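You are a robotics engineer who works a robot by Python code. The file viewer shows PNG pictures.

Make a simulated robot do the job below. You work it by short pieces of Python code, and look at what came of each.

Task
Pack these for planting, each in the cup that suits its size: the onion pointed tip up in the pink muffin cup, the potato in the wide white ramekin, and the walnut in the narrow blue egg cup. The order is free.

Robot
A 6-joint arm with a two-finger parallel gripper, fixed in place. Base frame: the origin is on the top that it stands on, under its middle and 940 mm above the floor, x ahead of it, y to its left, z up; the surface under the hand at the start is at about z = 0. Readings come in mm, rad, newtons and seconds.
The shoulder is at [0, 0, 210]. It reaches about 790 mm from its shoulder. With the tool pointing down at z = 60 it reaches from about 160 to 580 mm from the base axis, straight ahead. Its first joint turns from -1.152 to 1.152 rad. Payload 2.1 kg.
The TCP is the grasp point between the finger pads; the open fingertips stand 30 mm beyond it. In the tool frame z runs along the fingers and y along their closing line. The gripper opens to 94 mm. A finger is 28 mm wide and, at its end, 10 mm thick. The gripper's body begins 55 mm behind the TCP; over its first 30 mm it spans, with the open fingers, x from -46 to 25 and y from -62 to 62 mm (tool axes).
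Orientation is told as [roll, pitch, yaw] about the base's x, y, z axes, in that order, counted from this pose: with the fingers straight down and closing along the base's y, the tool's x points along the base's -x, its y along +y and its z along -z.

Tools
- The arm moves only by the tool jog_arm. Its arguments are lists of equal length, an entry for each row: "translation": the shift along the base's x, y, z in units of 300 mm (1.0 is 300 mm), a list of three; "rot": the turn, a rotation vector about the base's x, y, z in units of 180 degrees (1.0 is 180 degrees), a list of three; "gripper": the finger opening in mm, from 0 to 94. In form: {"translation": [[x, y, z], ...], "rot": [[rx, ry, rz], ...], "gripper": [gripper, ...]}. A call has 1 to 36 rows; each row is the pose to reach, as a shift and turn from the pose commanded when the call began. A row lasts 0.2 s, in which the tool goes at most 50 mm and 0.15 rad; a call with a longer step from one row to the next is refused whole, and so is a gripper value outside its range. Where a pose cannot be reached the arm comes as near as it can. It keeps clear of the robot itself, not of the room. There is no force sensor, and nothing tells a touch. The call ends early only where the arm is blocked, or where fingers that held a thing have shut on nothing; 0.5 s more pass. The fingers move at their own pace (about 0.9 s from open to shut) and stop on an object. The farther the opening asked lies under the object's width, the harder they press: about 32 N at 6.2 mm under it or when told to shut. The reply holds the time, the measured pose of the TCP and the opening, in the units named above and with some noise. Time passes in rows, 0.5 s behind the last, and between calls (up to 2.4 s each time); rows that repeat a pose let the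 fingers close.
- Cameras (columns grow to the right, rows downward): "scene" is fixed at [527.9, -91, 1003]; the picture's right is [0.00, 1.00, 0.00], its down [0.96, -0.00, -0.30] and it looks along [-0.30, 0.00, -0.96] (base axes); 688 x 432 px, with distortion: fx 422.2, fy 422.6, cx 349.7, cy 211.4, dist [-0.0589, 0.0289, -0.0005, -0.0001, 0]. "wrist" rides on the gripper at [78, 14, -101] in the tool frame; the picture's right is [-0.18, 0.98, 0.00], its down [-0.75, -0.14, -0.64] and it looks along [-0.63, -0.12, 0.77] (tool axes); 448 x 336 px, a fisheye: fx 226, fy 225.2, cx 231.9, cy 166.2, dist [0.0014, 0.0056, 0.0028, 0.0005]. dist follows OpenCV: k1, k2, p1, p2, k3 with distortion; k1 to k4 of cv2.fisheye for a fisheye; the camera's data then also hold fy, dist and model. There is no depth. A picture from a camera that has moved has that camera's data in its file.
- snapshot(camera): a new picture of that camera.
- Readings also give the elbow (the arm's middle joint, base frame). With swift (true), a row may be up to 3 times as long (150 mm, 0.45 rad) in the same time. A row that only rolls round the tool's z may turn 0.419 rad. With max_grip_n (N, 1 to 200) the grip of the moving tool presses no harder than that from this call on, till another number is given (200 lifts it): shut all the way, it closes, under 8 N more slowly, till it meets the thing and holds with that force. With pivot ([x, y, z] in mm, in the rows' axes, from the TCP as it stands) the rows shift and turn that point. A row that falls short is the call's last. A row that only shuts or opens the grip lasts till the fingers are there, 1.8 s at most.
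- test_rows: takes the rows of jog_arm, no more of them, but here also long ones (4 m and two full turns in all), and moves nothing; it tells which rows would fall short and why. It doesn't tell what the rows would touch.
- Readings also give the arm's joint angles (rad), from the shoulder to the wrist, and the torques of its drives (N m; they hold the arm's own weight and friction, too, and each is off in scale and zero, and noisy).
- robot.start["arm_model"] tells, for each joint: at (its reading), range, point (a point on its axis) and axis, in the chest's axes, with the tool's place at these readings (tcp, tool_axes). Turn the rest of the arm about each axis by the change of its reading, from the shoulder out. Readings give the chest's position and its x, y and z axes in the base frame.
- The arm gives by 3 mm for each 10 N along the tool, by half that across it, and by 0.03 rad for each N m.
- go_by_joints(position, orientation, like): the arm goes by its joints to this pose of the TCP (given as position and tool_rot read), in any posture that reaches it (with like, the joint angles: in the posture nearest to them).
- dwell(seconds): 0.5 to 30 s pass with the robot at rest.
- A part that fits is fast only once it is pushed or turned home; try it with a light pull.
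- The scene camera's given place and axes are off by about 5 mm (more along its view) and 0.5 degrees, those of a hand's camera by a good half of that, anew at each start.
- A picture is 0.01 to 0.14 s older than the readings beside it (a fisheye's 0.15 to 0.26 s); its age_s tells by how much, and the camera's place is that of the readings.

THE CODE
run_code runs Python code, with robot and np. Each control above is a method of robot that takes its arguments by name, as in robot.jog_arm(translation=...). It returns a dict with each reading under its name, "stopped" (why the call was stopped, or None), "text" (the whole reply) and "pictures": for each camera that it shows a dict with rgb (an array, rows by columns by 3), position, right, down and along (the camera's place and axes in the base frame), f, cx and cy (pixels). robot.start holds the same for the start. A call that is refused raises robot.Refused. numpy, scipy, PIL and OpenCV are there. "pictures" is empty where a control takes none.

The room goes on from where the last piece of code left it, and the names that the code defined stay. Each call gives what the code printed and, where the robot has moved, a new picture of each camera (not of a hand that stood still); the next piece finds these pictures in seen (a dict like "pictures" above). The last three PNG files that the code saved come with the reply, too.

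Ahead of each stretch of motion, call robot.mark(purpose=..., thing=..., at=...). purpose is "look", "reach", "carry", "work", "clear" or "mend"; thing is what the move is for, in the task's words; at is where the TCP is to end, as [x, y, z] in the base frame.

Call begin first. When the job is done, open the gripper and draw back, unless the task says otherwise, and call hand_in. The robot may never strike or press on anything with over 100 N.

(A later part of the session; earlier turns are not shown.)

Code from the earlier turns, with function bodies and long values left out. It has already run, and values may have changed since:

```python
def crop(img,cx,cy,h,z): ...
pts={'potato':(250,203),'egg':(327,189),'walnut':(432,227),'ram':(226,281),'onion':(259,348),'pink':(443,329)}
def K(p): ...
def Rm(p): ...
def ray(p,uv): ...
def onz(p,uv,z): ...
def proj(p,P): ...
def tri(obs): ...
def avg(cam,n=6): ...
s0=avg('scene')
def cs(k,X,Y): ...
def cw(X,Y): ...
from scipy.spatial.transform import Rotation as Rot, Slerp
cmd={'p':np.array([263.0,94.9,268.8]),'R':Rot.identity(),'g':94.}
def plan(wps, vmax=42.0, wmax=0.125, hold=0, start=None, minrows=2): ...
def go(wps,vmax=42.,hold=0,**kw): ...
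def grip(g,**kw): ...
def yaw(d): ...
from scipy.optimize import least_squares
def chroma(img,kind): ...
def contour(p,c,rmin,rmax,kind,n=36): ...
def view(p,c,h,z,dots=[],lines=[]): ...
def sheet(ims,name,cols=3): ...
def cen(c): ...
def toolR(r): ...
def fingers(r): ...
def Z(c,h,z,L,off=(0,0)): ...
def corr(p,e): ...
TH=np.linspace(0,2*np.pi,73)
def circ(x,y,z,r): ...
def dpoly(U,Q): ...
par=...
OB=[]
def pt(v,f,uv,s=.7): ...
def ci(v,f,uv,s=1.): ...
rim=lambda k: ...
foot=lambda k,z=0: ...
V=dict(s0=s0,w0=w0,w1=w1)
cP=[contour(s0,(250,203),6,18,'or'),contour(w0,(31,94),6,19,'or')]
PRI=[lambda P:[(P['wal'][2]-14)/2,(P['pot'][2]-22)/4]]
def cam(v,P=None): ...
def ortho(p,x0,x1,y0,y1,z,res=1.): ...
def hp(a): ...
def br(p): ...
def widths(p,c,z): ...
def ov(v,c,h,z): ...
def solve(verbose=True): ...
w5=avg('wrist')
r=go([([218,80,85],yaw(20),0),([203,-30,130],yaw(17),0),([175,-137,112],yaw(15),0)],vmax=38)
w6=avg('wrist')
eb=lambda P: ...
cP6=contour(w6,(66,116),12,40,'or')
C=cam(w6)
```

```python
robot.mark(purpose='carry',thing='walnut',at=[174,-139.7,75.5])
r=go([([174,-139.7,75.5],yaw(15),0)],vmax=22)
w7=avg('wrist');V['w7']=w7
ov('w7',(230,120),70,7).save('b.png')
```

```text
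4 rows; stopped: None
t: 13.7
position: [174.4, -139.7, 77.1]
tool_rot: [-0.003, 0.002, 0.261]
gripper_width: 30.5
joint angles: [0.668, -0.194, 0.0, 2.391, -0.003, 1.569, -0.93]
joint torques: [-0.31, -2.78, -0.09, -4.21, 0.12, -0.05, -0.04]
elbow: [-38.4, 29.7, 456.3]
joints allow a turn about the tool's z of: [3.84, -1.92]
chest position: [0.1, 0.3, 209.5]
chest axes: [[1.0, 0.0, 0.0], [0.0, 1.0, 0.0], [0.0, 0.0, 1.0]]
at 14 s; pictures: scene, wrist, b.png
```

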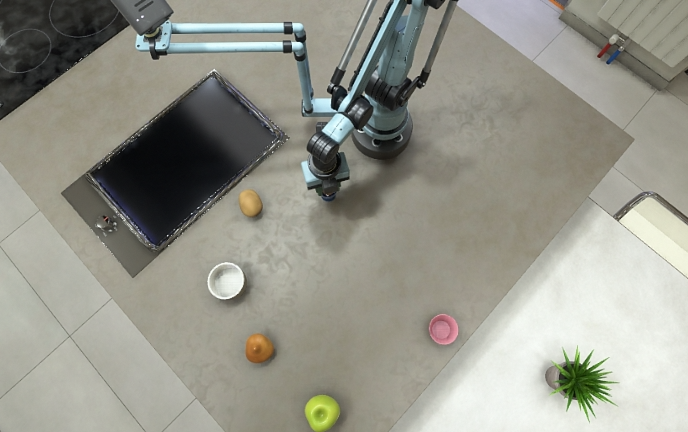

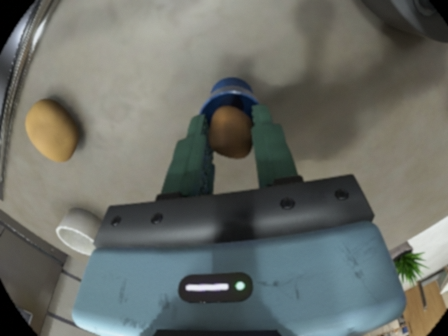

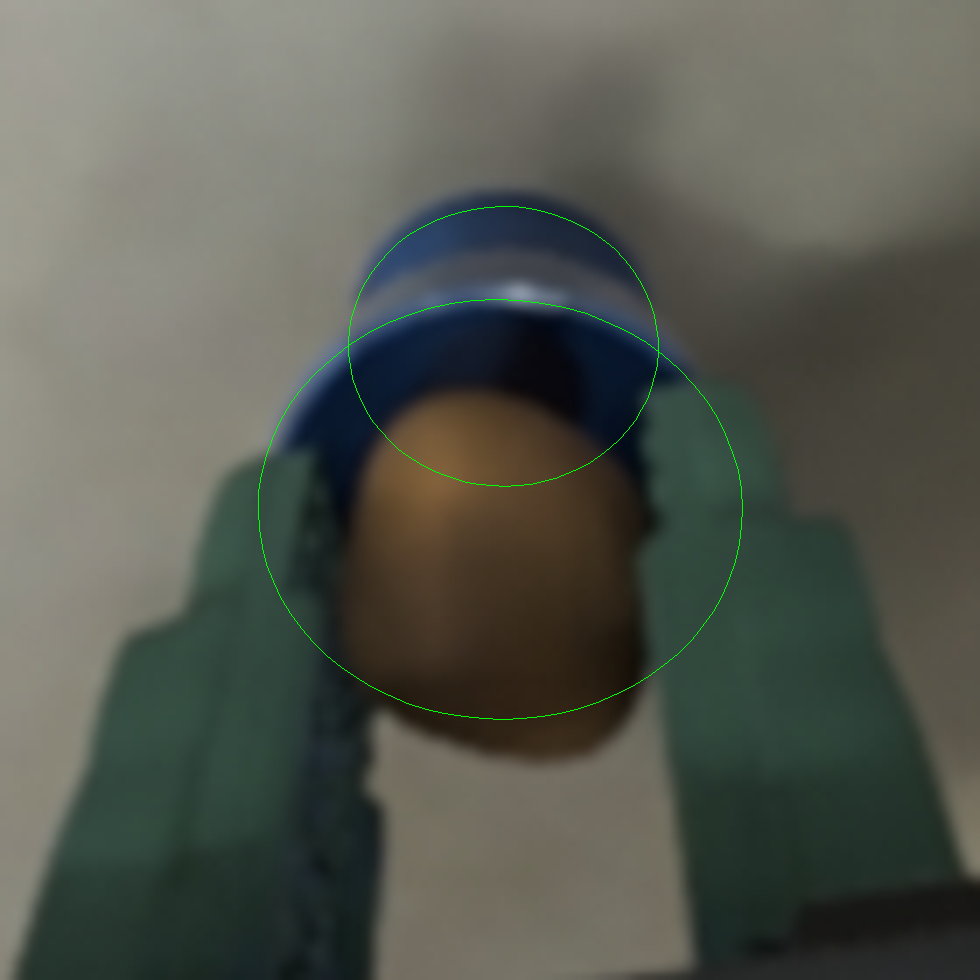

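```python
robot.mark(purpose='clear',thing='walnut',at=[174,-139.7,75.5])
r=grip(42)
w8=avg('wrist');V['w8']=w8
ov('w8',(230,120),70,7).save('b.png')
del V['w8']
cP7=contour(w7,(52,130),12,42,'or')
# ellipsoid fit of potato
def ell(k):
    def f(P,C):
        x,y,z,a,b,c,t=P[k];A=Rot.from_euler('z',t,degrees=True).as_matrix()@np.diag([a,b,c]);o=np.linalg.solve(A,C['position']-[x,y,z]);D=np.linalg.norm(o);n=o/D
        u=np.cross(n,[1,0.3,0]);u/=np.linalg.norm(u);v=np.cross(n,u);s=np.sqrt(1-1/D**2)
        return (n/D+s*(np.outer(np.cos(TH),u)+np.outer(np.sin(TH),v)))@A.T+[x,y,z]
    return f
par['pe']=np.array([203,-329,21,35,26,22,22.])
for v,c in(('s0',cP[0]),('w0',cP[1]),('w6',cP6),('w7',cP7)): OB.append((v,'e',ell('pe'),c[::2],2.))
ci('w7',rim('egg'),Z((230,120),70,7,[(272,430),(345,335),(500,284),(620,312),(695,370)]),1)
ci('w7',foot('egg'),Z((230,120),70,7,[(357,285),(410,215),(500,188),(590,212),(645,280)]),1)
ci('w6',rim('ram'),Z((85,217),50,6,[(165,890),(210,858),(300,882),(385,940),(345,1037),(240,985)],(0,600)),1)
PRI.append(lambda P:[(P['pe'][2]-P['pe'][5])/3])
solve(False)
```

```text
stopped: None
t: 14.5
position: [174.4, -139.9, 76.9]
tool_rot: [-0.001, 0.002, 0.261]
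gripper_width: 42.6
joint angles: [0.67, -0.19, 0.0, 2.393, -0.002, 1.571, -0.932]
joint torques: [-0.75, -2.93, -0.1, -3.79, 0.02, -0.02, 0.0]
elbow: [-38.9, 30.6, 455.4]
joints allow a turn about the tool's z of: [3.84, -1.92]
chest position: [0.1, 0.3, 209.5]
chest axes: [[1.0, 0.0, 0.0], [0.0, 1.0, 0.0], [0.0, 0.0, 1.0]]
es [ 1.3  0.2  3.9 -1.7  5.1  1. ] +- [3.6 3.5 4.4 3.5 3.5 4.1]
ew [ 0.5  3.7 -3.5 -1.7 -1.5 -2.6] +- [0.7 0.7 1.1 4.2 3.7 3.3]
wal [264.  113.3  12.8] +- [1.3 1.  1.8]
pot [ 202.6 -328.7   19.2] +- [1.7 2.3 2.1]
egg [ 173.8 -139.4   44.5   24.1   19.2] +- [1.  0.9 1.1 0.2 0.4]
ram [ 394.9 -367.4   42.2   42.6   33.3] +- [1.9 2.2 1.9 0.6 4.5]
pink [503.2 123.5  28.9  33.6  21. ] +- [2.1 1.7 3.1 0.6 1.1]
tip [ 543.8 -288.1   61.7] +- [2.6 2.6 2.6]
e_w0 [-0.  -0.1 -0.   0.6  1.4 -1.7] +- [0.9 0.9 0.9 3.4 2.9 3.2]
e_w1 [-0.4  1.2 -0.3  0.1 -1.5 -2.4] +- [0.9 1.  0.9 3.7 3.2 3.4]
wal2 [219.3  87.1  11.4] +- [1.2 1.  2. ]
e_w2 [-0.8 -0.1 -0.4 -0.  -3.4 -1.3] +- [0.9 0.9 1.  4.2 4.3 4.2]
e_w3 [ 0.5 -0.1 -0.3  0.4 -1.3  8.9] +- [0.9 0.8 0.9 4.  3.6 4.2]
eggb [19.9  9.9] +- [1.8 0.3]
e_w6 [ 0.6  0.1  0.1 -1.6  2.9 -0.9] +- [0.8 0.8 0.8 3.7 3.7 3.7]
pe [ 202.5 -328.    19.9   36.3   28.3   24.7   24. ] +- [1.6 2.1 1.8 0.8 1.6 1.5 5.1]
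e_w7 [ 0.1  0.8 -0.3 -4.4 -0.7 -2.8] +- [0.8 0.9 0.9 4.7 4.  4.3]
at 15 s; pictures: scene, wrist, b.png
```

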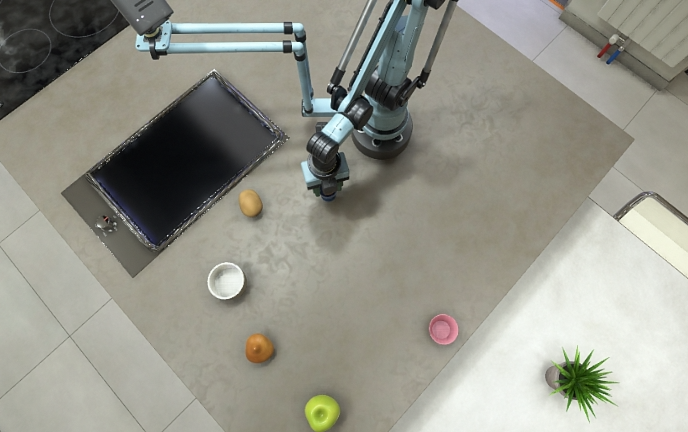

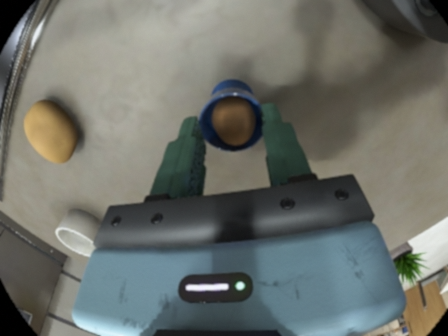

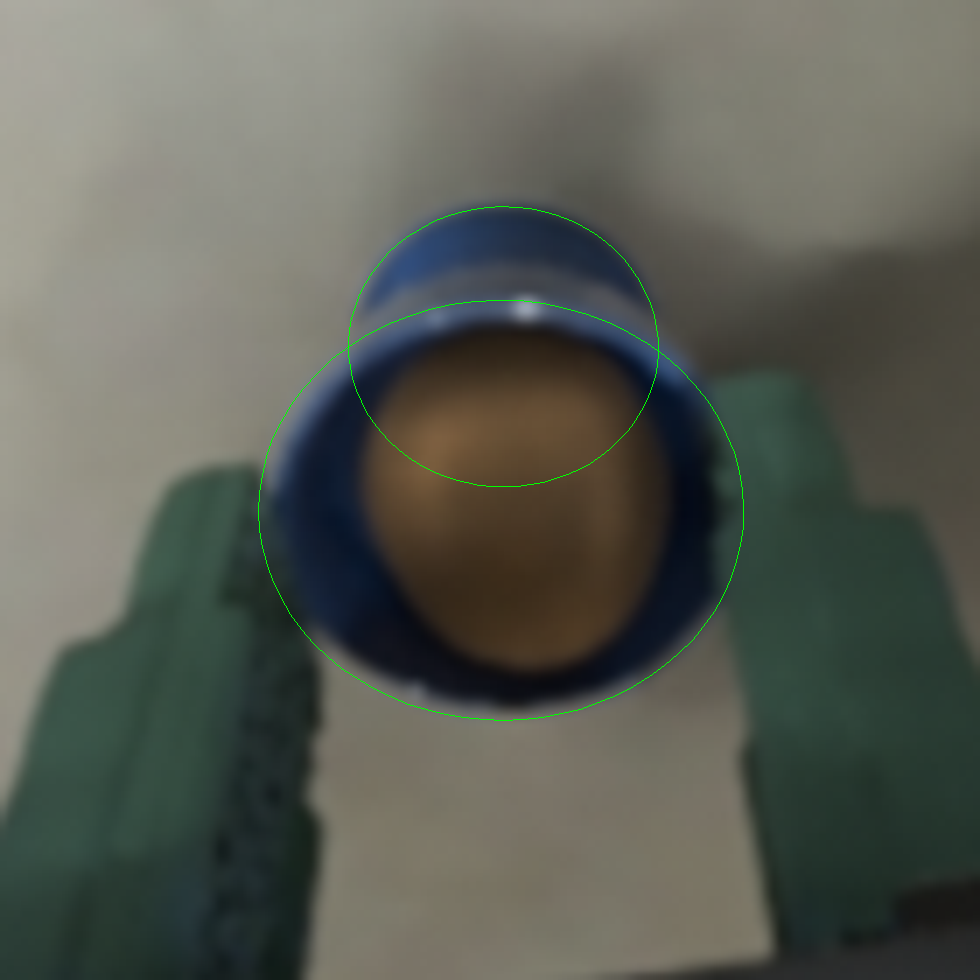

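```python
wps=[([175,-145,112],yaw(16),46),([188,-235,130],yaw(20),70),([202.5,-328,98],yaw(24),80)]
print(robot.test_rows(**plan(wps))['text'])
robot.mark(purpose='reach',thing='potato',at=[202.5,-328,40])
r=go(wps,vmax=40)
w9=avg('wrist');V['w9']=w9;s9=avg('scene')
view(w9,(230,120),100,6,lines=[proj(cam(w9),ell('pe')(par,cam(w9)))]).save('b.png')
```

```text
every row is in reach
8 rows; stopped: None
t: 16.6
position: [201.4, -328.8, 97.1]
tool_rot: [0.002, 0.002, 0.418]
gripper_width: 78.3
joint angles: [1.019, 0.351, 0.0, 2.218, 0.0, 1.573, -1.436]
joint torques: [-1.02, -9.01, -0.1, -5.15, -0.04, -0.1, 0.06]
elbow: [45.0, -75.3, 444.8]
joints allow a turn about the tool's z of: [4.363, -1.571]
chest position: [0.1, 0.3, 209.5]
chest axes: [[1.0, 0.0, 0.0], [0.0, 1.0, 0.0], [0.0, 0.0, 1.0]]
at 17 s; pictures: scene, wrist, b.png
```

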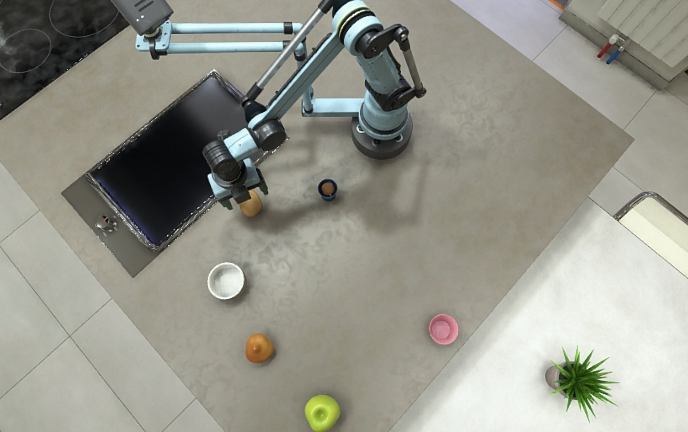

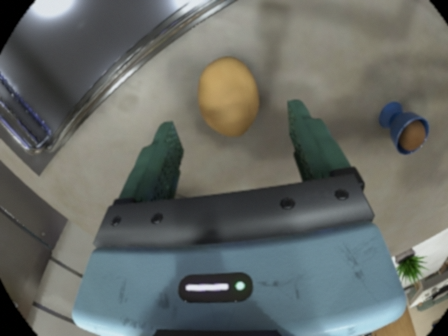

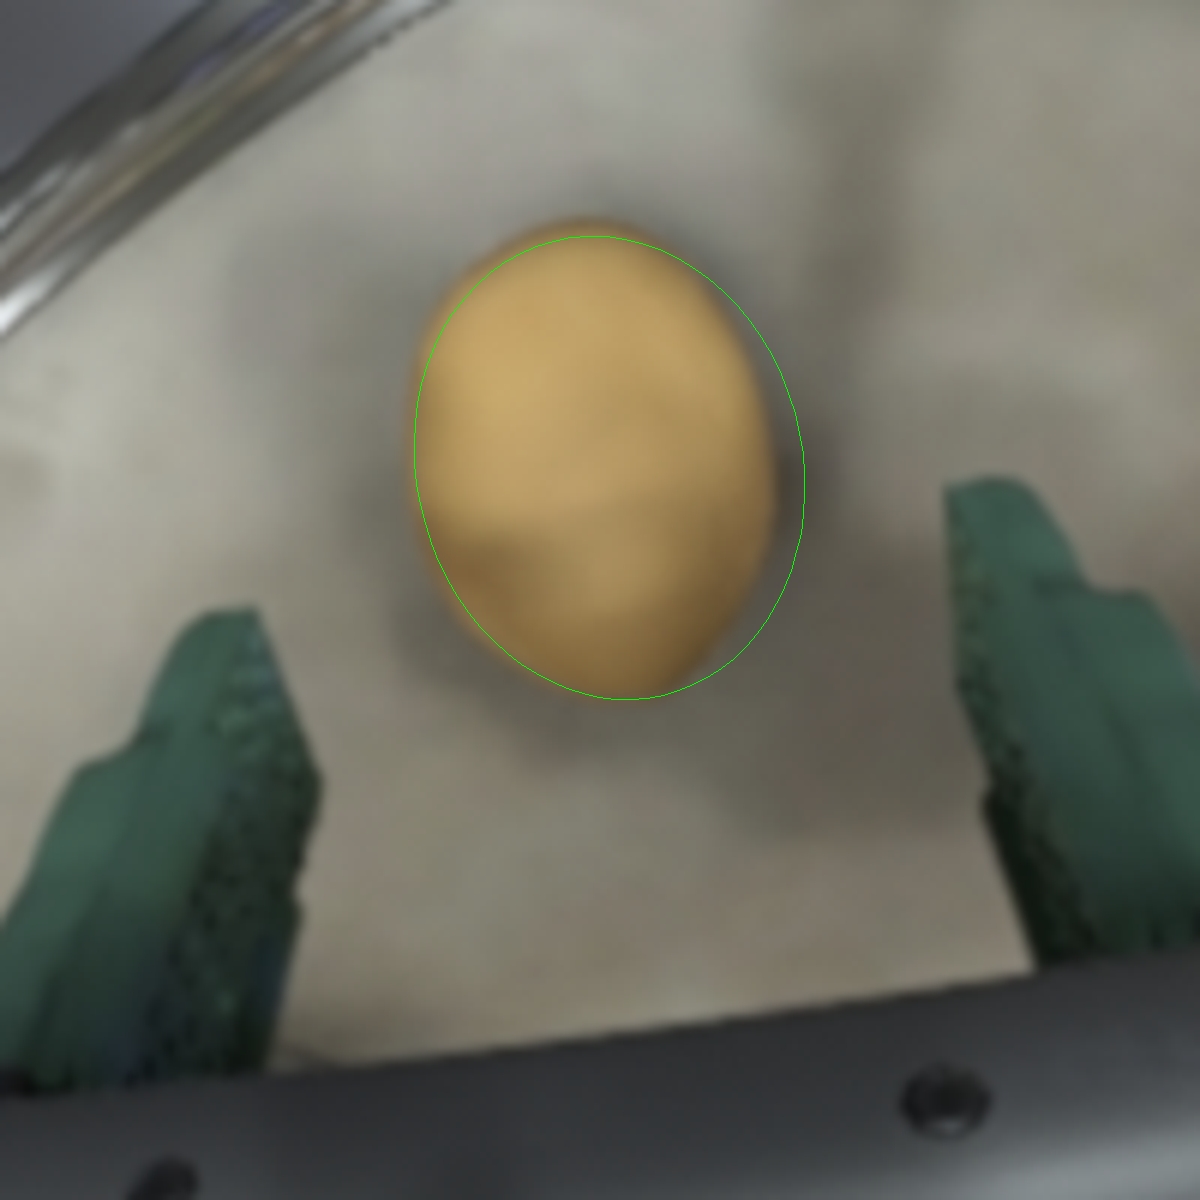

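```python
cP9=contour(w9,(228,96),20,48,'or');OB.append(('w9','e',ell('pe'),cP9[::2],1.5))
par['rami']=np.array([38.,5,33.]);ri=lambda P:circ(*P['ram'][:3],P['rami'][0]);rb=lambda P:circ(*P['ram'][:2],*P['rami'][1:])
ci('s0',ri,Z(pts['ram'],30,8,[(110,725),(245,587),(369,710),(232,851),(153,622),(332,622),(328,807),(143,815)],(0,480)))
ci('w6',ri,Z((85,217),50,6,[(182,895),(215,875),(300,897),(375,950),(345,1022),(245,970)],(0,600)),1)
ci('s0',rb,Z(pts['ram'],30,8,[(152,730),(190,650),(270,615),(175,805)],(0,480)),1.5)
PRI.append(lambda P:[(P['rami'][1]-5)/2])
solve(False)
print(widths(cam('w9'),cP9,21))
for z in(17,21,25): print(onz(cam('w9'),cen(cP9),z))
ims=[view(V[v],cen(c),h,zz,c,[proj(cam(v),ell('pe')(par,cam(v)))]) for v,c,h,zz in(('s0',cP[0],24,10),('w7',cP7,48,5),('w9',cP9,48,5))]
ims+=[view(V[v],c,h,zz,[],[proj(cam(v),f(par)) for f in(ri,rb,rim('ram'),foot('ram'))]) for v,c,h,zz in(('s0',pts['ram'],24,10),('w6',(85,217),30,8),('w1',(25,217),30,8))]
sheet(ims,'a.png')
```

```text
es [ 1.   0.1  1.5 -2.   4.7  1.3] +- [3.5 3.4 3.8 3.4 3.5 3.8]
ew [ 0.6  3.6 -3.7 -2.4 -2.2 -2.7] +- [0.7 0.7 1.1 4.2 3.6 3.1]
wal [264.1 113.2  12.7] +- [1.3 1.  1.9]
pot [ 202.7 -329.9   19.1] +- [1.5 2.1 2.1]
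egg [ 173.7 -139.8   44.4   24.2   19.2] +- [0.9 0.8 1.1 0.2 0.4]
ram [ 395.5 -368.8   42.2   42.8   33.4] +- [1.6 1.8 1.8 0.6 4.5]
pink [504.1 123.3  28.5  33.7  21. ] +- [2.  1.7 3.1 0.6 1.1]
tip [ 544.7 -289.2   62. ] +- [2.4 2.4 2.6]
e_w0 [ 0.  -0.1 -0.1  0.4  1.3 -2. ] +- [0.9 0.9 0.9 3.3 2.9 3.2]
e_w1 [-0.5  1.2 -0.2  0.  -1.3 -2.5] +- [0.9 1.  0.9 3.7 3.1 3.3]
wal2 [219.4  87.   11.2] +- [1.2 1.  2. ]
e_w2 [-0.8 -0.1 -0.3 -0.1 -3.3 -1.4] +- [0.9 0.9 1.  4.2 4.3 4.2]
e_w3 [ 0.5 -0.1 -0.3  0.5 -1.4  8.7] +- [0.9 0.8 0.9 4.  3.6 4.2]
eggb [19.8  9.9] +- [1.8 0.3]
e_w6 [ 0.4 -0.  -0.1 -1.6  1.6 -1.5] +- [0.8 0.8 0.8 3.6 3.4 3.6]
pe [ 202.8 -329.8   18.9   37.1   27.1   25.7   21.1] +- [1.3 1.3 1.6 0.6 0.5 1.  2.4]
e_w7 [-0.1  0.7 -0.4 -4.1 -2.3 -2.2] +- [0.8 0.8 0.9 4.5 3.9 4.1]
rami [36.8  5.1 35.4] +- [0.7 2.  2. ]
e_w9 [ 0.4  0.2  0.2 -1.   2.   0.4] +- [0.9 0.9 1.  4.4 4.7 5. ]
{-90: 69.8, -80: 71.2, -70: 71.9, -60: 71.4, -50: 70.0, -40: 67.9, -30: 65.1, -20: 61.7, -10: 58.9, 0: 56.4, 10: 54.8, 20: 53.9, 30: 53.8, 40: 55.9, 50: 58.9, 60: 61.6, 70: 64.3, 80: 67.6}
[[ 202.20959281 -330.29659      17.        ]]
[[ 200.59901173 -330.60796623   21.        ]]
[[ 198.98843064 -330.91934246   25.        ]]
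at 17 s; pictures: a.png
```

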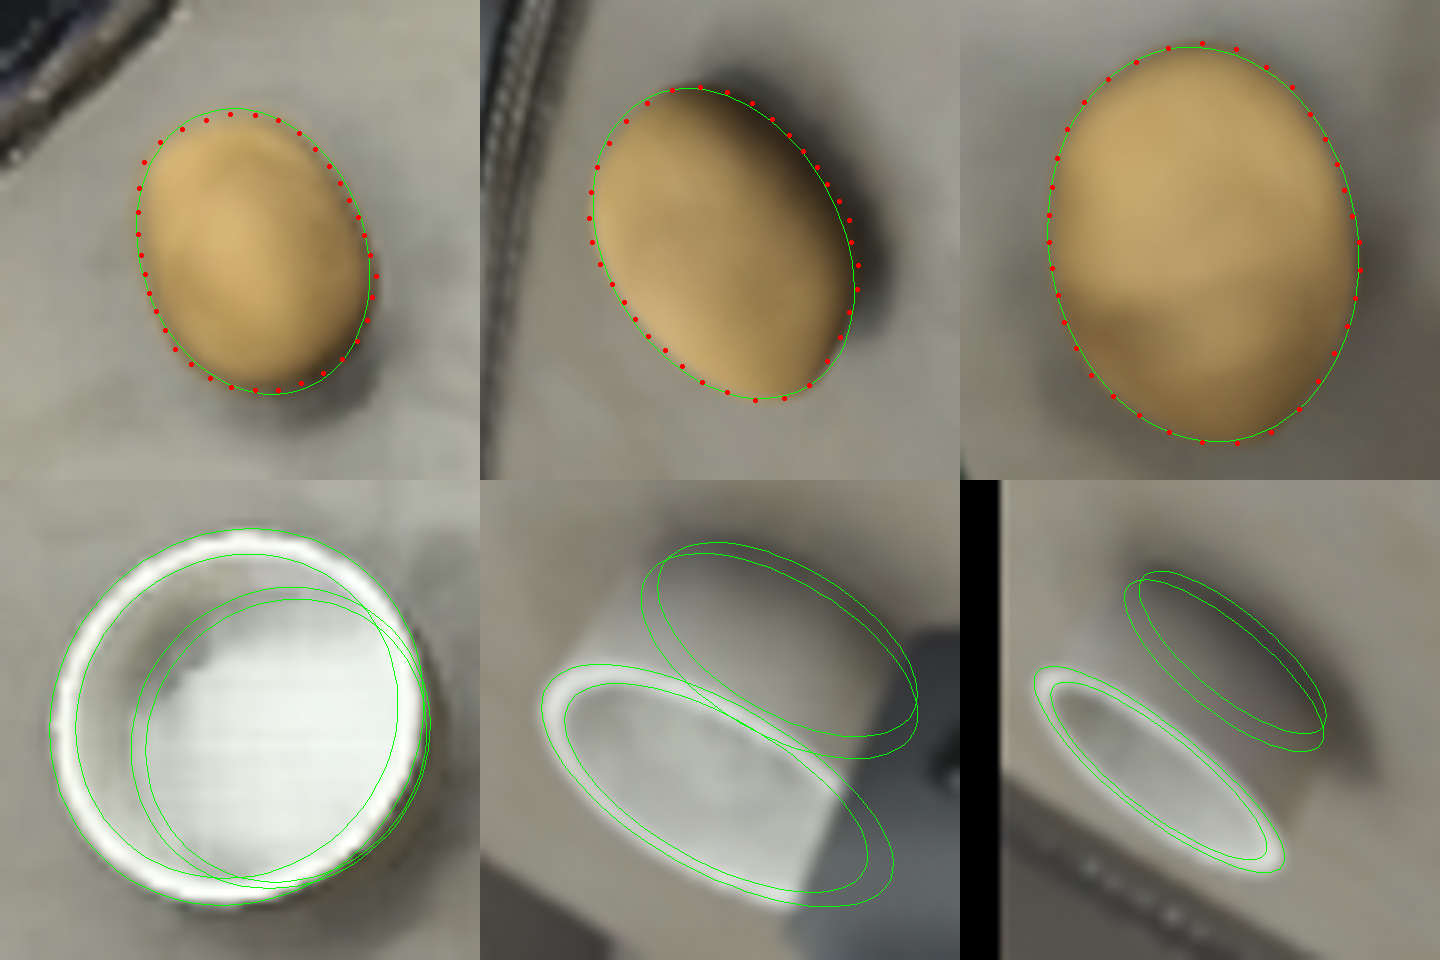

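```python
robot.mark(purpose='reach',thing='potato',at=[202.5,-330,39.5])
r=go([([202.5,-330,39.5],yaw(24),70)],vmax=28)
w10=avg('wrist');V['w10']=w10
r=grip(0,max_grip_n=7.5)
w11=avg('wrist');r11=r
sheet([view(w,(230,130),90,4,lines=[proj(cam(w),ell('pe')(par,cam(w)))]) for w in(w10,w11)],'b.png')
```

```text
4 rows; stopped: None
t: 18.3
position: [201.6, -330.3, 42.9]
tool_rot: [0.002, 0.003, 0.418]
gripper_width: 68.9
joint angles: [1.021, 0.517, 0.0, 2.424, -0.002, 1.573, -1.438]
joint torques: [-0.78, -8.9, -0.07, -4.21, 0.03, -0.02, 0.01]
elbow: [65.4, -105.2, 425.6]
joints allow a turn about the tool's z of: [4.363, -1.571]
chest position: [0.1, 0.3, 209.5]
chest axes: [[1.0, 0.0, 0.0], [0.0, 1.0, 0.0], [0.0, 0.0, 1.0]]
stopped: None
t: 19.9
position: [201.6, -330.2, 42.9]
tool_rot: [0.002, 0.003, 0.418]
gripper_width: 53.4
joint angles: [1.021, 0.517, 0.0, 2.424, -0.002, 1.573, -1.438]
joint torques: [-0.74, -8.97, -0.13, -4.3, 0.01, -0.06, 0.0]
elbow: [65.4, -105.2, 425.6]
joints allow a turn about the tool's z of: [4.363, -1.571]
chest position: [0.1, 0.3, 209.5]
chest axes: [[1.0, 0.0, 0.0], [0.0, 1.0, 0.0], [0.0, 0.0, 1.0]]
at 20 s; pictures: scene, wrist, b.png
```

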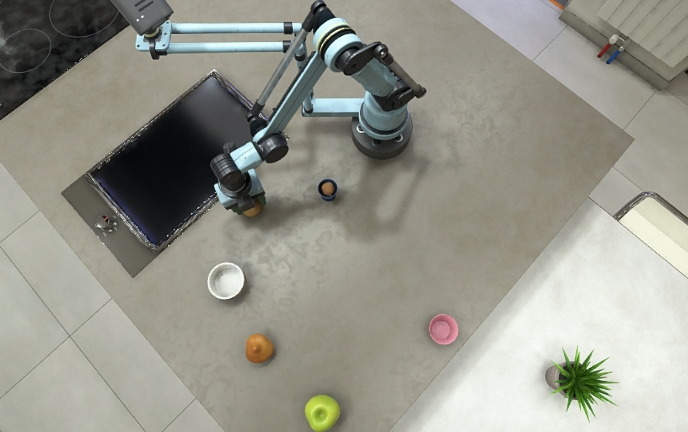

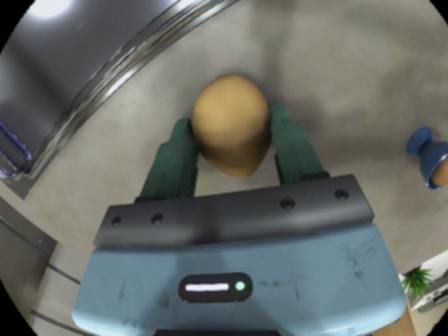

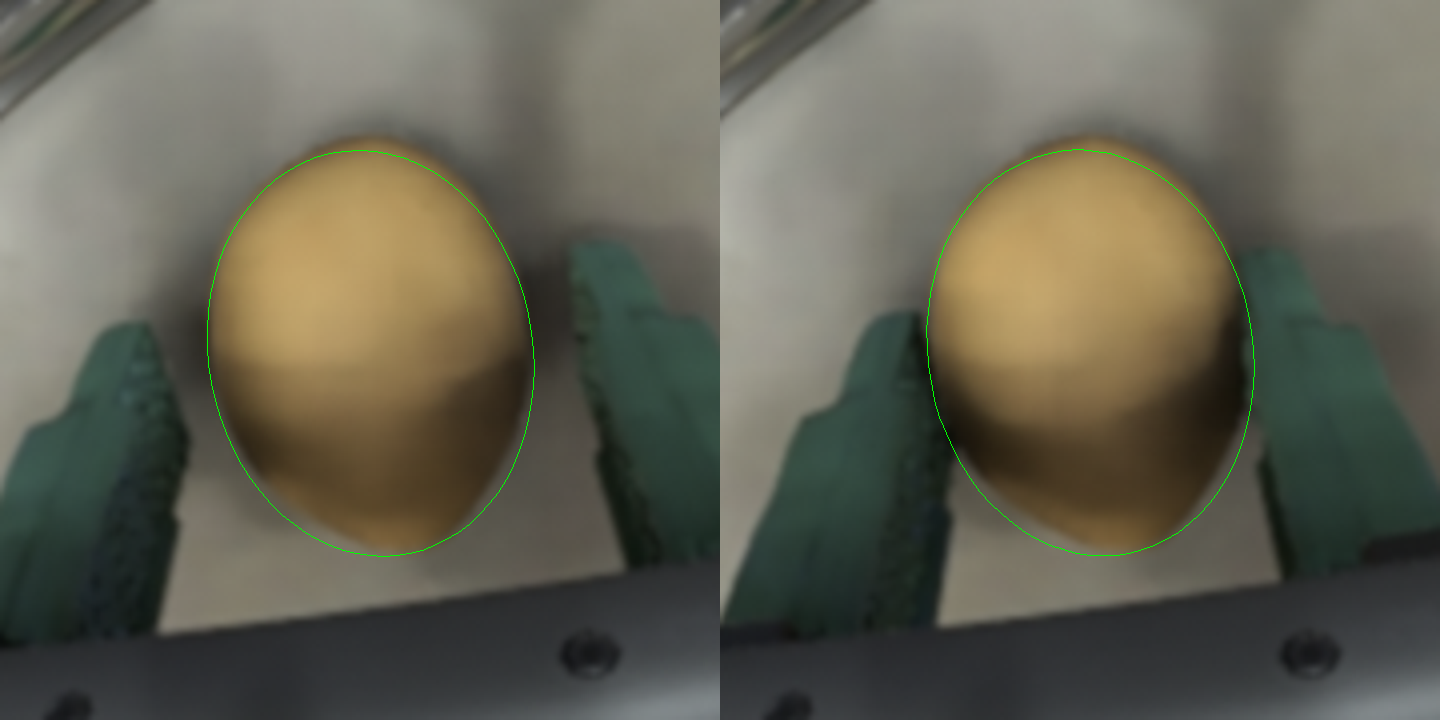

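```python
cO=contour(s0,(258.5,348),8,20,'or')
print(widths(cam('s0'),cO,28));print(onz(cam('s0'),cen(cO),28))
def lean(yw,az,t): # tool yaw, fingers leaning outward along azimuth az by t deg
    a=np.radians(az);return Rot.from_rotvec(np.radians(t)*np.array([np.sin(a),-np.cos(a),0]))*yaw(yw)
def test(p,R):
    return robot.test_rows(translation=[((np.array(p)-cmd['p'])/300).tolist()],rot=[((R*cmd['R'].inv()).as_rotvec()/np.pi).tolist()],gripper=[cmd['g']])['text']
print(test([395.5,-369,115],yaw(-40)))
for t in(0,8,12,15,18,21):
    for z in(45,110): print(t,z,test([544,-287,z],lean(-28,-28,t))[:150])
cP10=contour(w10,(232,125),25,60,'or');OB.append(('w10','e',ell('pe'),cP10[::2],2))
solve(False)
```

```text
{-90: 62.0, -80: 62.1, -70: 62.6, -60: 63.3, -50: 63.4, -40: 63.2, -30: 63.8, -20: 63.5, -10: 62.3, 0: 60.8, 10: 60.9, 20: 61.2, 30: 60.7, 40: 60.4, 50: 59.7, 60: 60.1, 70: 61.4, 80: 61.7}
[[ 544.20059085 -287.68122151   28.        ]]
every row is in reach
0 45 would fall short: row 1 (row 1: joint 2 at its end (1 is at the shoulder); short by 21.0 mm and 0.052 rad; no clear posture reaches the last pose from
0 110 would fall short: row 1 (row 1: the arm is stretched; short by 30.0 mm and 0.07 rad; no clear posture reaches the last pose from here; it does with th
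8 45 every row is in reach
8 110 every row is in reach
12 45 every row is in reach
12 110 every row is in reach
15 45 every row is in reach
15 110 every row is in reach
18 45 every row is in reach
18 110 every row is in reach
21 45 every row is in reach
21 110 every row is in reach
es [ 1.   0.   1.3 -1.9  4.7  1.7] +- [3.5 3.4 3.7 3.4 3.4 3.7]
ew [ 0.6  3.7 -3.9 -1.9 -2.1 -1.8] +- [0.7 0.7 1.1 4.1 3.5 2.9]
wal [264.1 113.3  12.7] +- [1.3 1.  1.9]
pot [ 202.2 -330.    18.8] +- [1.4 2.  2.1]
egg [ 173.4 -139.7   44.4   24.2   19.3] +- [0.9 0.8 1.1 0.2 0.4]
ram [ 395.2 -369.1   41.7   42.8   33.9] +- [1.5 1.7 1.7 0.6 4.7]
pink [504.  123.3  28.5  33.7  21. ] +- [2.  1.7 3.1 0.6 1.1]
tip [ 544.5 -289.5   61.6] +- [2.3 2.4 2.6]
e_w0 [-0.  -0.1 -0.1  0.4  1.2 -2. ] +- [0.9 0.9 0.9 3.3 2.9 3.2]
e_w1 [-0.5  1.2 -0.2  0.2 -1.3 -2.4] +- [0.9 1.  0.9 3.7 3.1 3.3]
wal2 [219.3  87.1  11.3] +- [1.2 1.  2. ]
e_w2 [-0.8 -0.1 -0.3  0.  -3.2 -1.4] +- [0.9 0.9 1.  4.2 4.3 4.2]
e_w3 [ 0.5 -0.1 -0.3  0.5 -1.3  8.8] +- [0.9 0.8 0.9 4.  3.6 4.2]
eggb [19.7  9.9] +- [1.8 0.3]
e_w6 [ 0.5 -0.2 -0.1 -1.1  1.6 -1. ] +- [0.8 0.8 0.8 3.6 3.4 3.6]
pe [ 202.3 -330.1   18.3   37.2   26.9   25.8   20.6] +- [1.1 0.9 1.5 0.6 0.4 1.  1.9]
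e_w7 [-0.1  0.6 -0.4 -3.4 -2.2 -1.5] +- [0.8 0.8 0.9 4.3 3.8 4.1]
rami [36.9  5.1 35.3] +- [0.7 2.  2. ]
e_w9 [ 0.3 -0.1  0.3  0.5  1.5  0.3] +- [0.9 0.9 0.9 4.2 4.3 4.9]
e_w10 [-0.   0.7 -0.1 -2.7  0.  -0.1] +- [0.8 0.9 0.9 4.7 4.5 5. ]
at 20 s; pictures: scene, wrist
```

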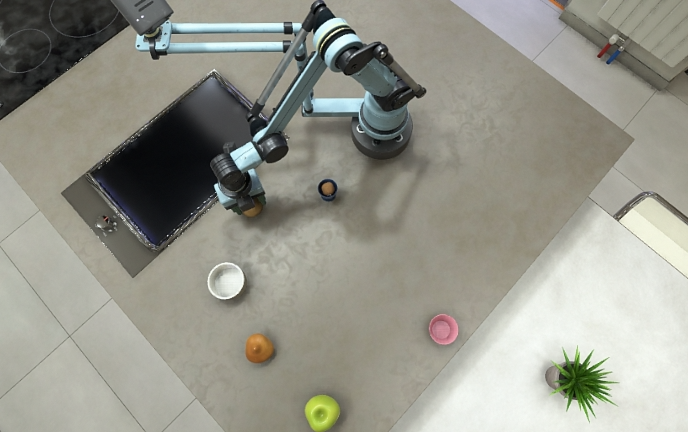

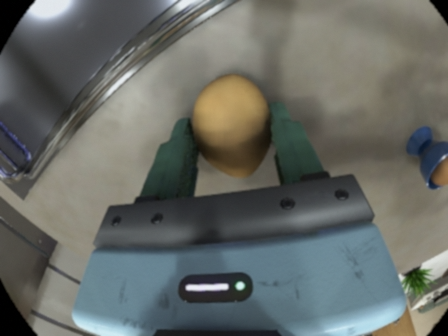

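```python
robot.mark(purpose='carry',thing='potato',at=[395,-369,74])
r=go([([208,-331,85],yaw(23),0),([295,-350,122],yaw(13),0),([395,-369,108],yaw(3),0)],vmax=32)
w12=avg('wrist');V['w12']=w12;r12=r;s12=avg('scene')
view(w12,(230,115),90,6,lines=[proj(cam(w12),f(par)) for f in(ri,rb,rim('ram'))]).save('b.png')
```

```text
10 rows; stopped: None
t: 22.3
position: [394.5, -367.7, 107.9]
tool_rot: [0.001, 0.004, 0.056]
gripper_width: 52.9
joint angles: [0.75, 0.915, 0.0, 1.808, -0.002, 1.574, -0.806]
joint torques: [-0.27, -14.29, -0.14, -5.87, 0.09, -0.08, -0.04]
elbow: [142.5, -135.5, 360.3]
joints allow a turn about the tool's z of: [3.665, -2.094]
chest position: [0.1, 0.3, 209.5]
chest axes: [[1.0, 0.0, 0.0], [0.0, 1.0, 0.0], [0.0, 0.0, 1.0]]
at 22 s; pictures: scene, wrist, b.png
```

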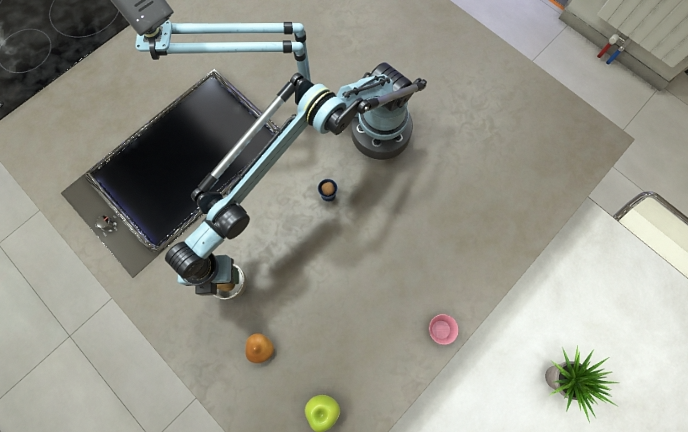

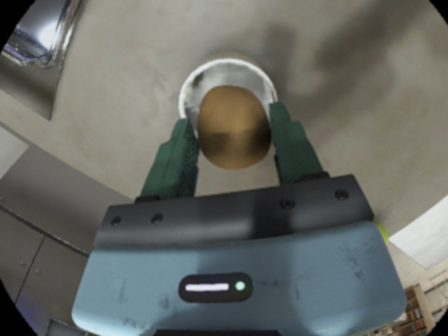

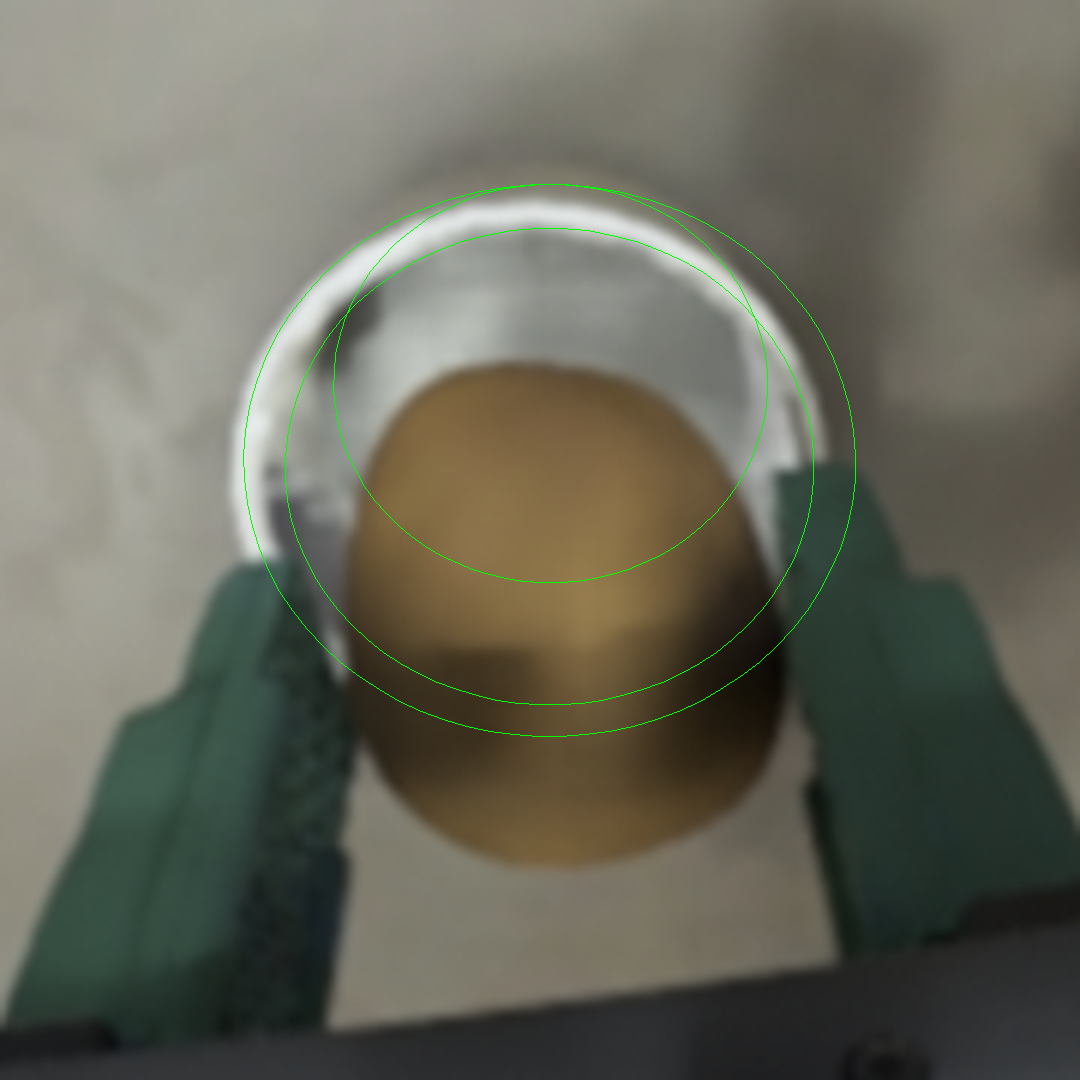

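```python
ci('w12',rim('ram'),Z((230,115),90,6,[(244,550),(229,470),(250,370),(320,275),(420,217),(530,198),(640,217),(735,272),(800,360),(826,450)]),.7)
ci('w12',ri,Z((230,115),90,6,[(275,545),(263,470),(280,380),(345,292),(430,245),(530,228),(630,243),(715,293),(780,375),(800,455)]),.7)
solve(False)
cP12=contour(w12,(234,127),25,55,'or')
tcp=np.array(r12['position'])
def ell2(C,c,Rr,ax=(36,26.5,24)):
    A=Rr.as_matrix()@np.diag(ax);o=np.linalg.solve(A,C['position']-c);D=np.linalg.norm(o);n=o/D
    u=np.cross(n,[1,0.3,0]);u/=np.linalg.norm(u);v=np.cross(n,u);s=np.sqrt(1-1/D**2)
    return proj(C,(n/D+s*(np.outer(np.cos(TH),u)+np.outer(np.sin(TH),v)))@A.T+c)
ims=[]
for pit,dz in((25,-24),(90,-29)):
    c=onz(cam(w12),(234.3,127.2),tcp[2]+dz)[0];print(c-tcp)
    Rr=yaw(3)*Rot.from_euler('y',pit,degrees=True)
    ims+=[view(s12,(222,281),30,10,lines=[ell2(cam(s12),c,Rr)]+[proj(cam(s12),L[:5]) for L in fingers(r12)]),view(w12,(232,125),60,5,lines=[ell2(cam(w12),c,Rr)])]
sheet(ims,'a.png',2)
view(br(s12),(222,281),30,16).save('b.png')
```

```text
es [ 0.9  0.  -1.2 -2.   4.5  2.4] +- [3.5 3.4 3.2 3.4 3.4 3.4]
ew [ 0.6  3.9 -4.2 -1.5 -1.9 -1.2] +- [0.7 0.7 1.1 3.9 3.3 2.8]
wal [264.2 113.3  12.6] +- [1.3 1.  1.9]
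pot [ 202.1 -330.9   18.4] +- [1.3 1.9 2.1]
egg [ 173.3 -140.    44.4   24.2   19.3] +- [0.8 0.8 1.1 0.2 0.4]
ram [ 395.6 -370.7   41.1   42.1   34.7] +- [1.2 1.2 1.5 0.4 4.6]
pink [505.  123.3  27.9  33.8  21.1] +- [1.8 1.6 3.1 0.6 1.2]
tip [ 545.3 -290.6   61.3] +- [2.1 2.2 2.5]
e_w0 [-0.  -0.  -0.1 -0.2  0.9 -2.3] +- [0.9 0.9 0.9 3.3 2.9 3.1]
e_w1 [-0.5  1.3 -0.2  0.1 -1.2 -2.4] +- [0.9 1.  0.9 3.7 3.1 3.3]
wal2 [219.3  87.1  11.2] +- [1.2 1.  2. ]
e_w2 [-0.7 -0.1 -0.3 -0.1 -3.  -1.3] +- [0.9 0.9 1.  4.2 4.2 4.2]
e_w3 [ 0.5 -0.1 -0.2  0.3 -1.3  8.7] +- [0.9 0.8 0.9 4.  3.6 4.2]
eggb [19.6  9.9] +- [1.8 0.3]
e_w6 [ 0.3 -0.2 -0.1 -0.8  0.5 -0.4] +- [0.8 0.8 0.8 3.5 3.2 3.5]
pe [ 202.  -330.4   18.5   37.2   26.9   25.8   20.5] +- [1.1 0.9 1.4 0.6 0.4 1.  1.9]
e_w7 [-0.2  0.5 -0.4 -3.2 -2.7 -1.7] +- [0.8 0.8 0.9 4.3 3.8 4.1]
rami [37.9  5.  35.1] +- [0.4 2.  2. ]
e_w9 [ 0.2 -0.2  0.2  0.8  0.9  0.2] +- [0.8 0.8 0.9 4.1 4.2 4.9]
e_w10 [-0.2  0.6 -0.2 -2.3 -0.6 -0.2] +- [0.8 0.9 0.9 4.6 4.5 5. ]
e_w12 [ 0.6 -0.1 -0.2  0.7  3.1  1. ] +- [0.9 0.9 0.9 4.4 4.7 5. ]
[ -1.98218302   1.30346831 -24.        ]
[  0.86057882   0.98743841 -29.        ]
at 22 s; pictures: a.png, b.png
```

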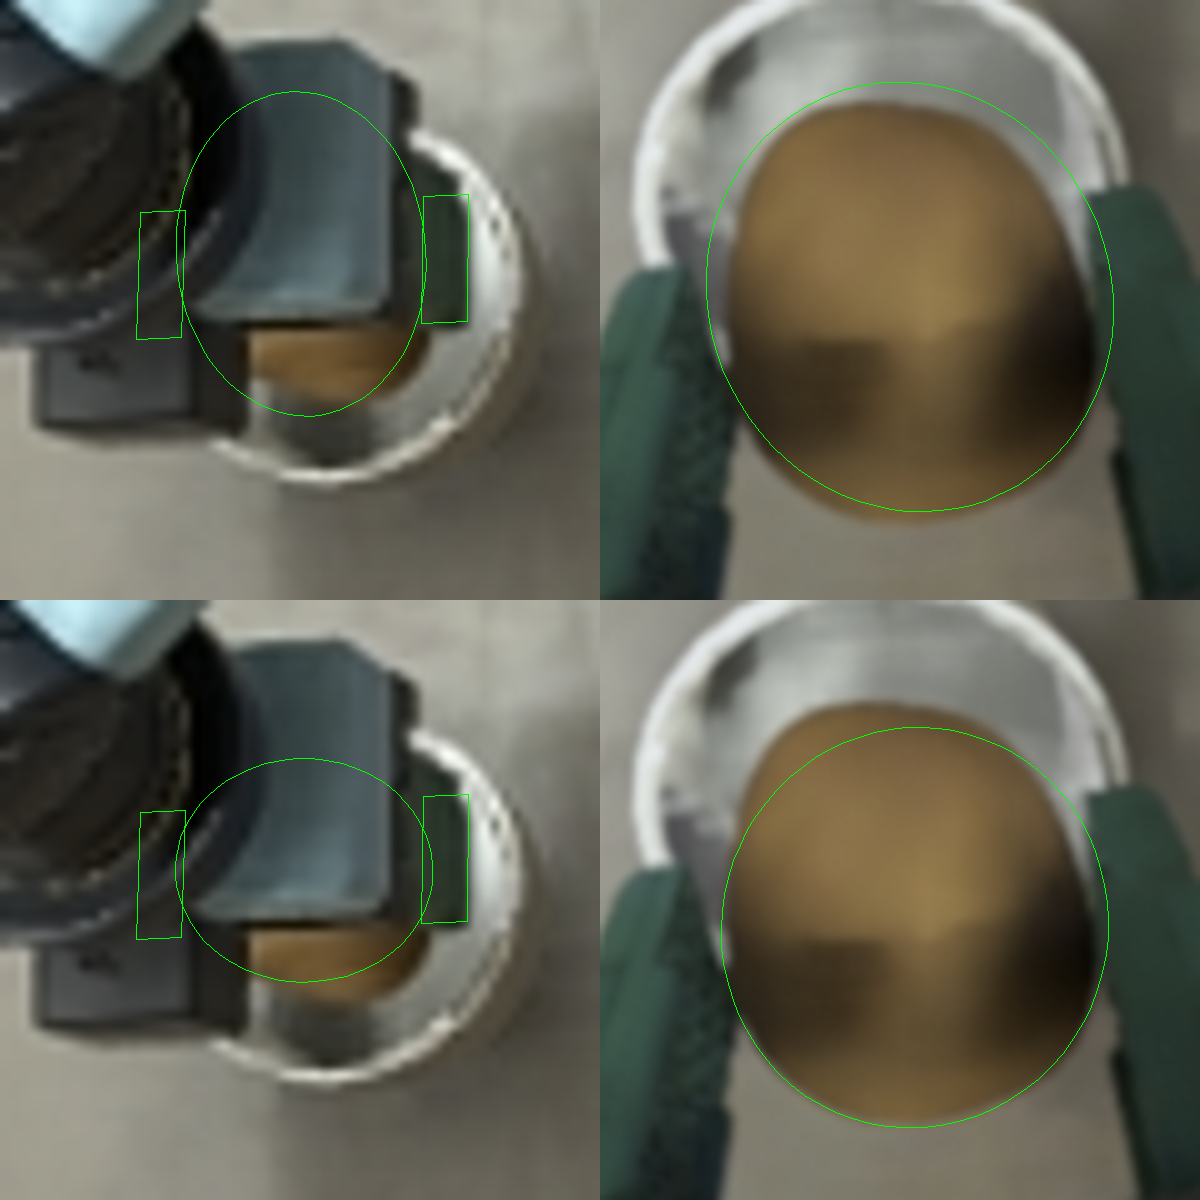

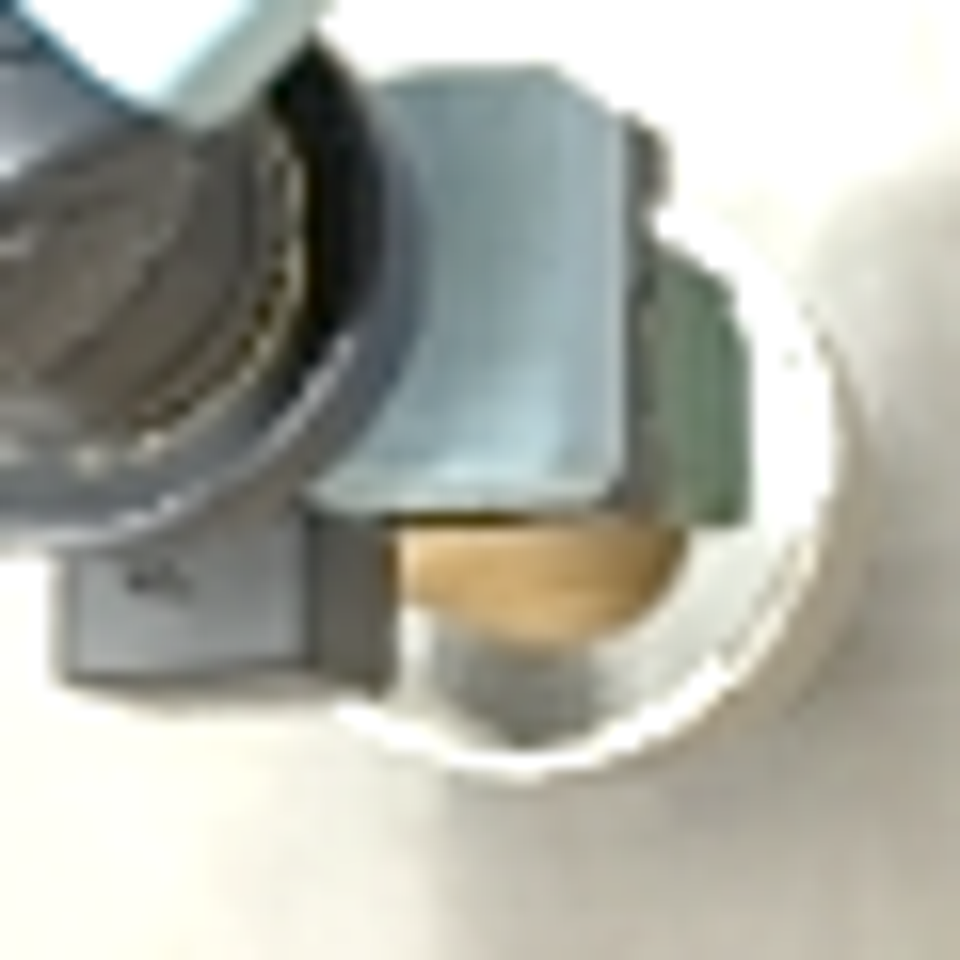

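```python
robot.mark(purpose='carry',thing='potato',at=[394,-371.8,73])
r=go([([394,-371.8,73],yaw(3),0)],vmax=16)
w13=avg('wrist');r13=r;s13=avg('scene')
sheet([view(w13,(230,125),75,4,lines=[proj(cam(w13),f(par)) for f in(ri,rim('ram'))]),view(s13,(222,281),30,10)],'b.png')
```

```text
4 rows; stopped: None
t: 23.6
position: [393.7, -372.3, 74.4]
tool_rot: [0.002, 0.0, 0.055]
gripper_width: 52.5
joint angles: [0.756, 0.967, 0.0, 1.906, 0.002, 1.571, -0.812]
joint torques: [-0.15, -13.67, -0.15, -4.64, -0.17, 0.3, -0.02]
elbow: [149.4, -141.9, 348.7]
joints allow a turn about the tool's z of: [3.665, -2.094]
chest position: [0.1, 0.3, 209.5]
chest axes: [[1.0, 0.0, 0.0], [0.0, 1.0, 0.0], [0.0, 0.0, 1.0]]
at 24 s; pictures: scene, wrist, b.png
```

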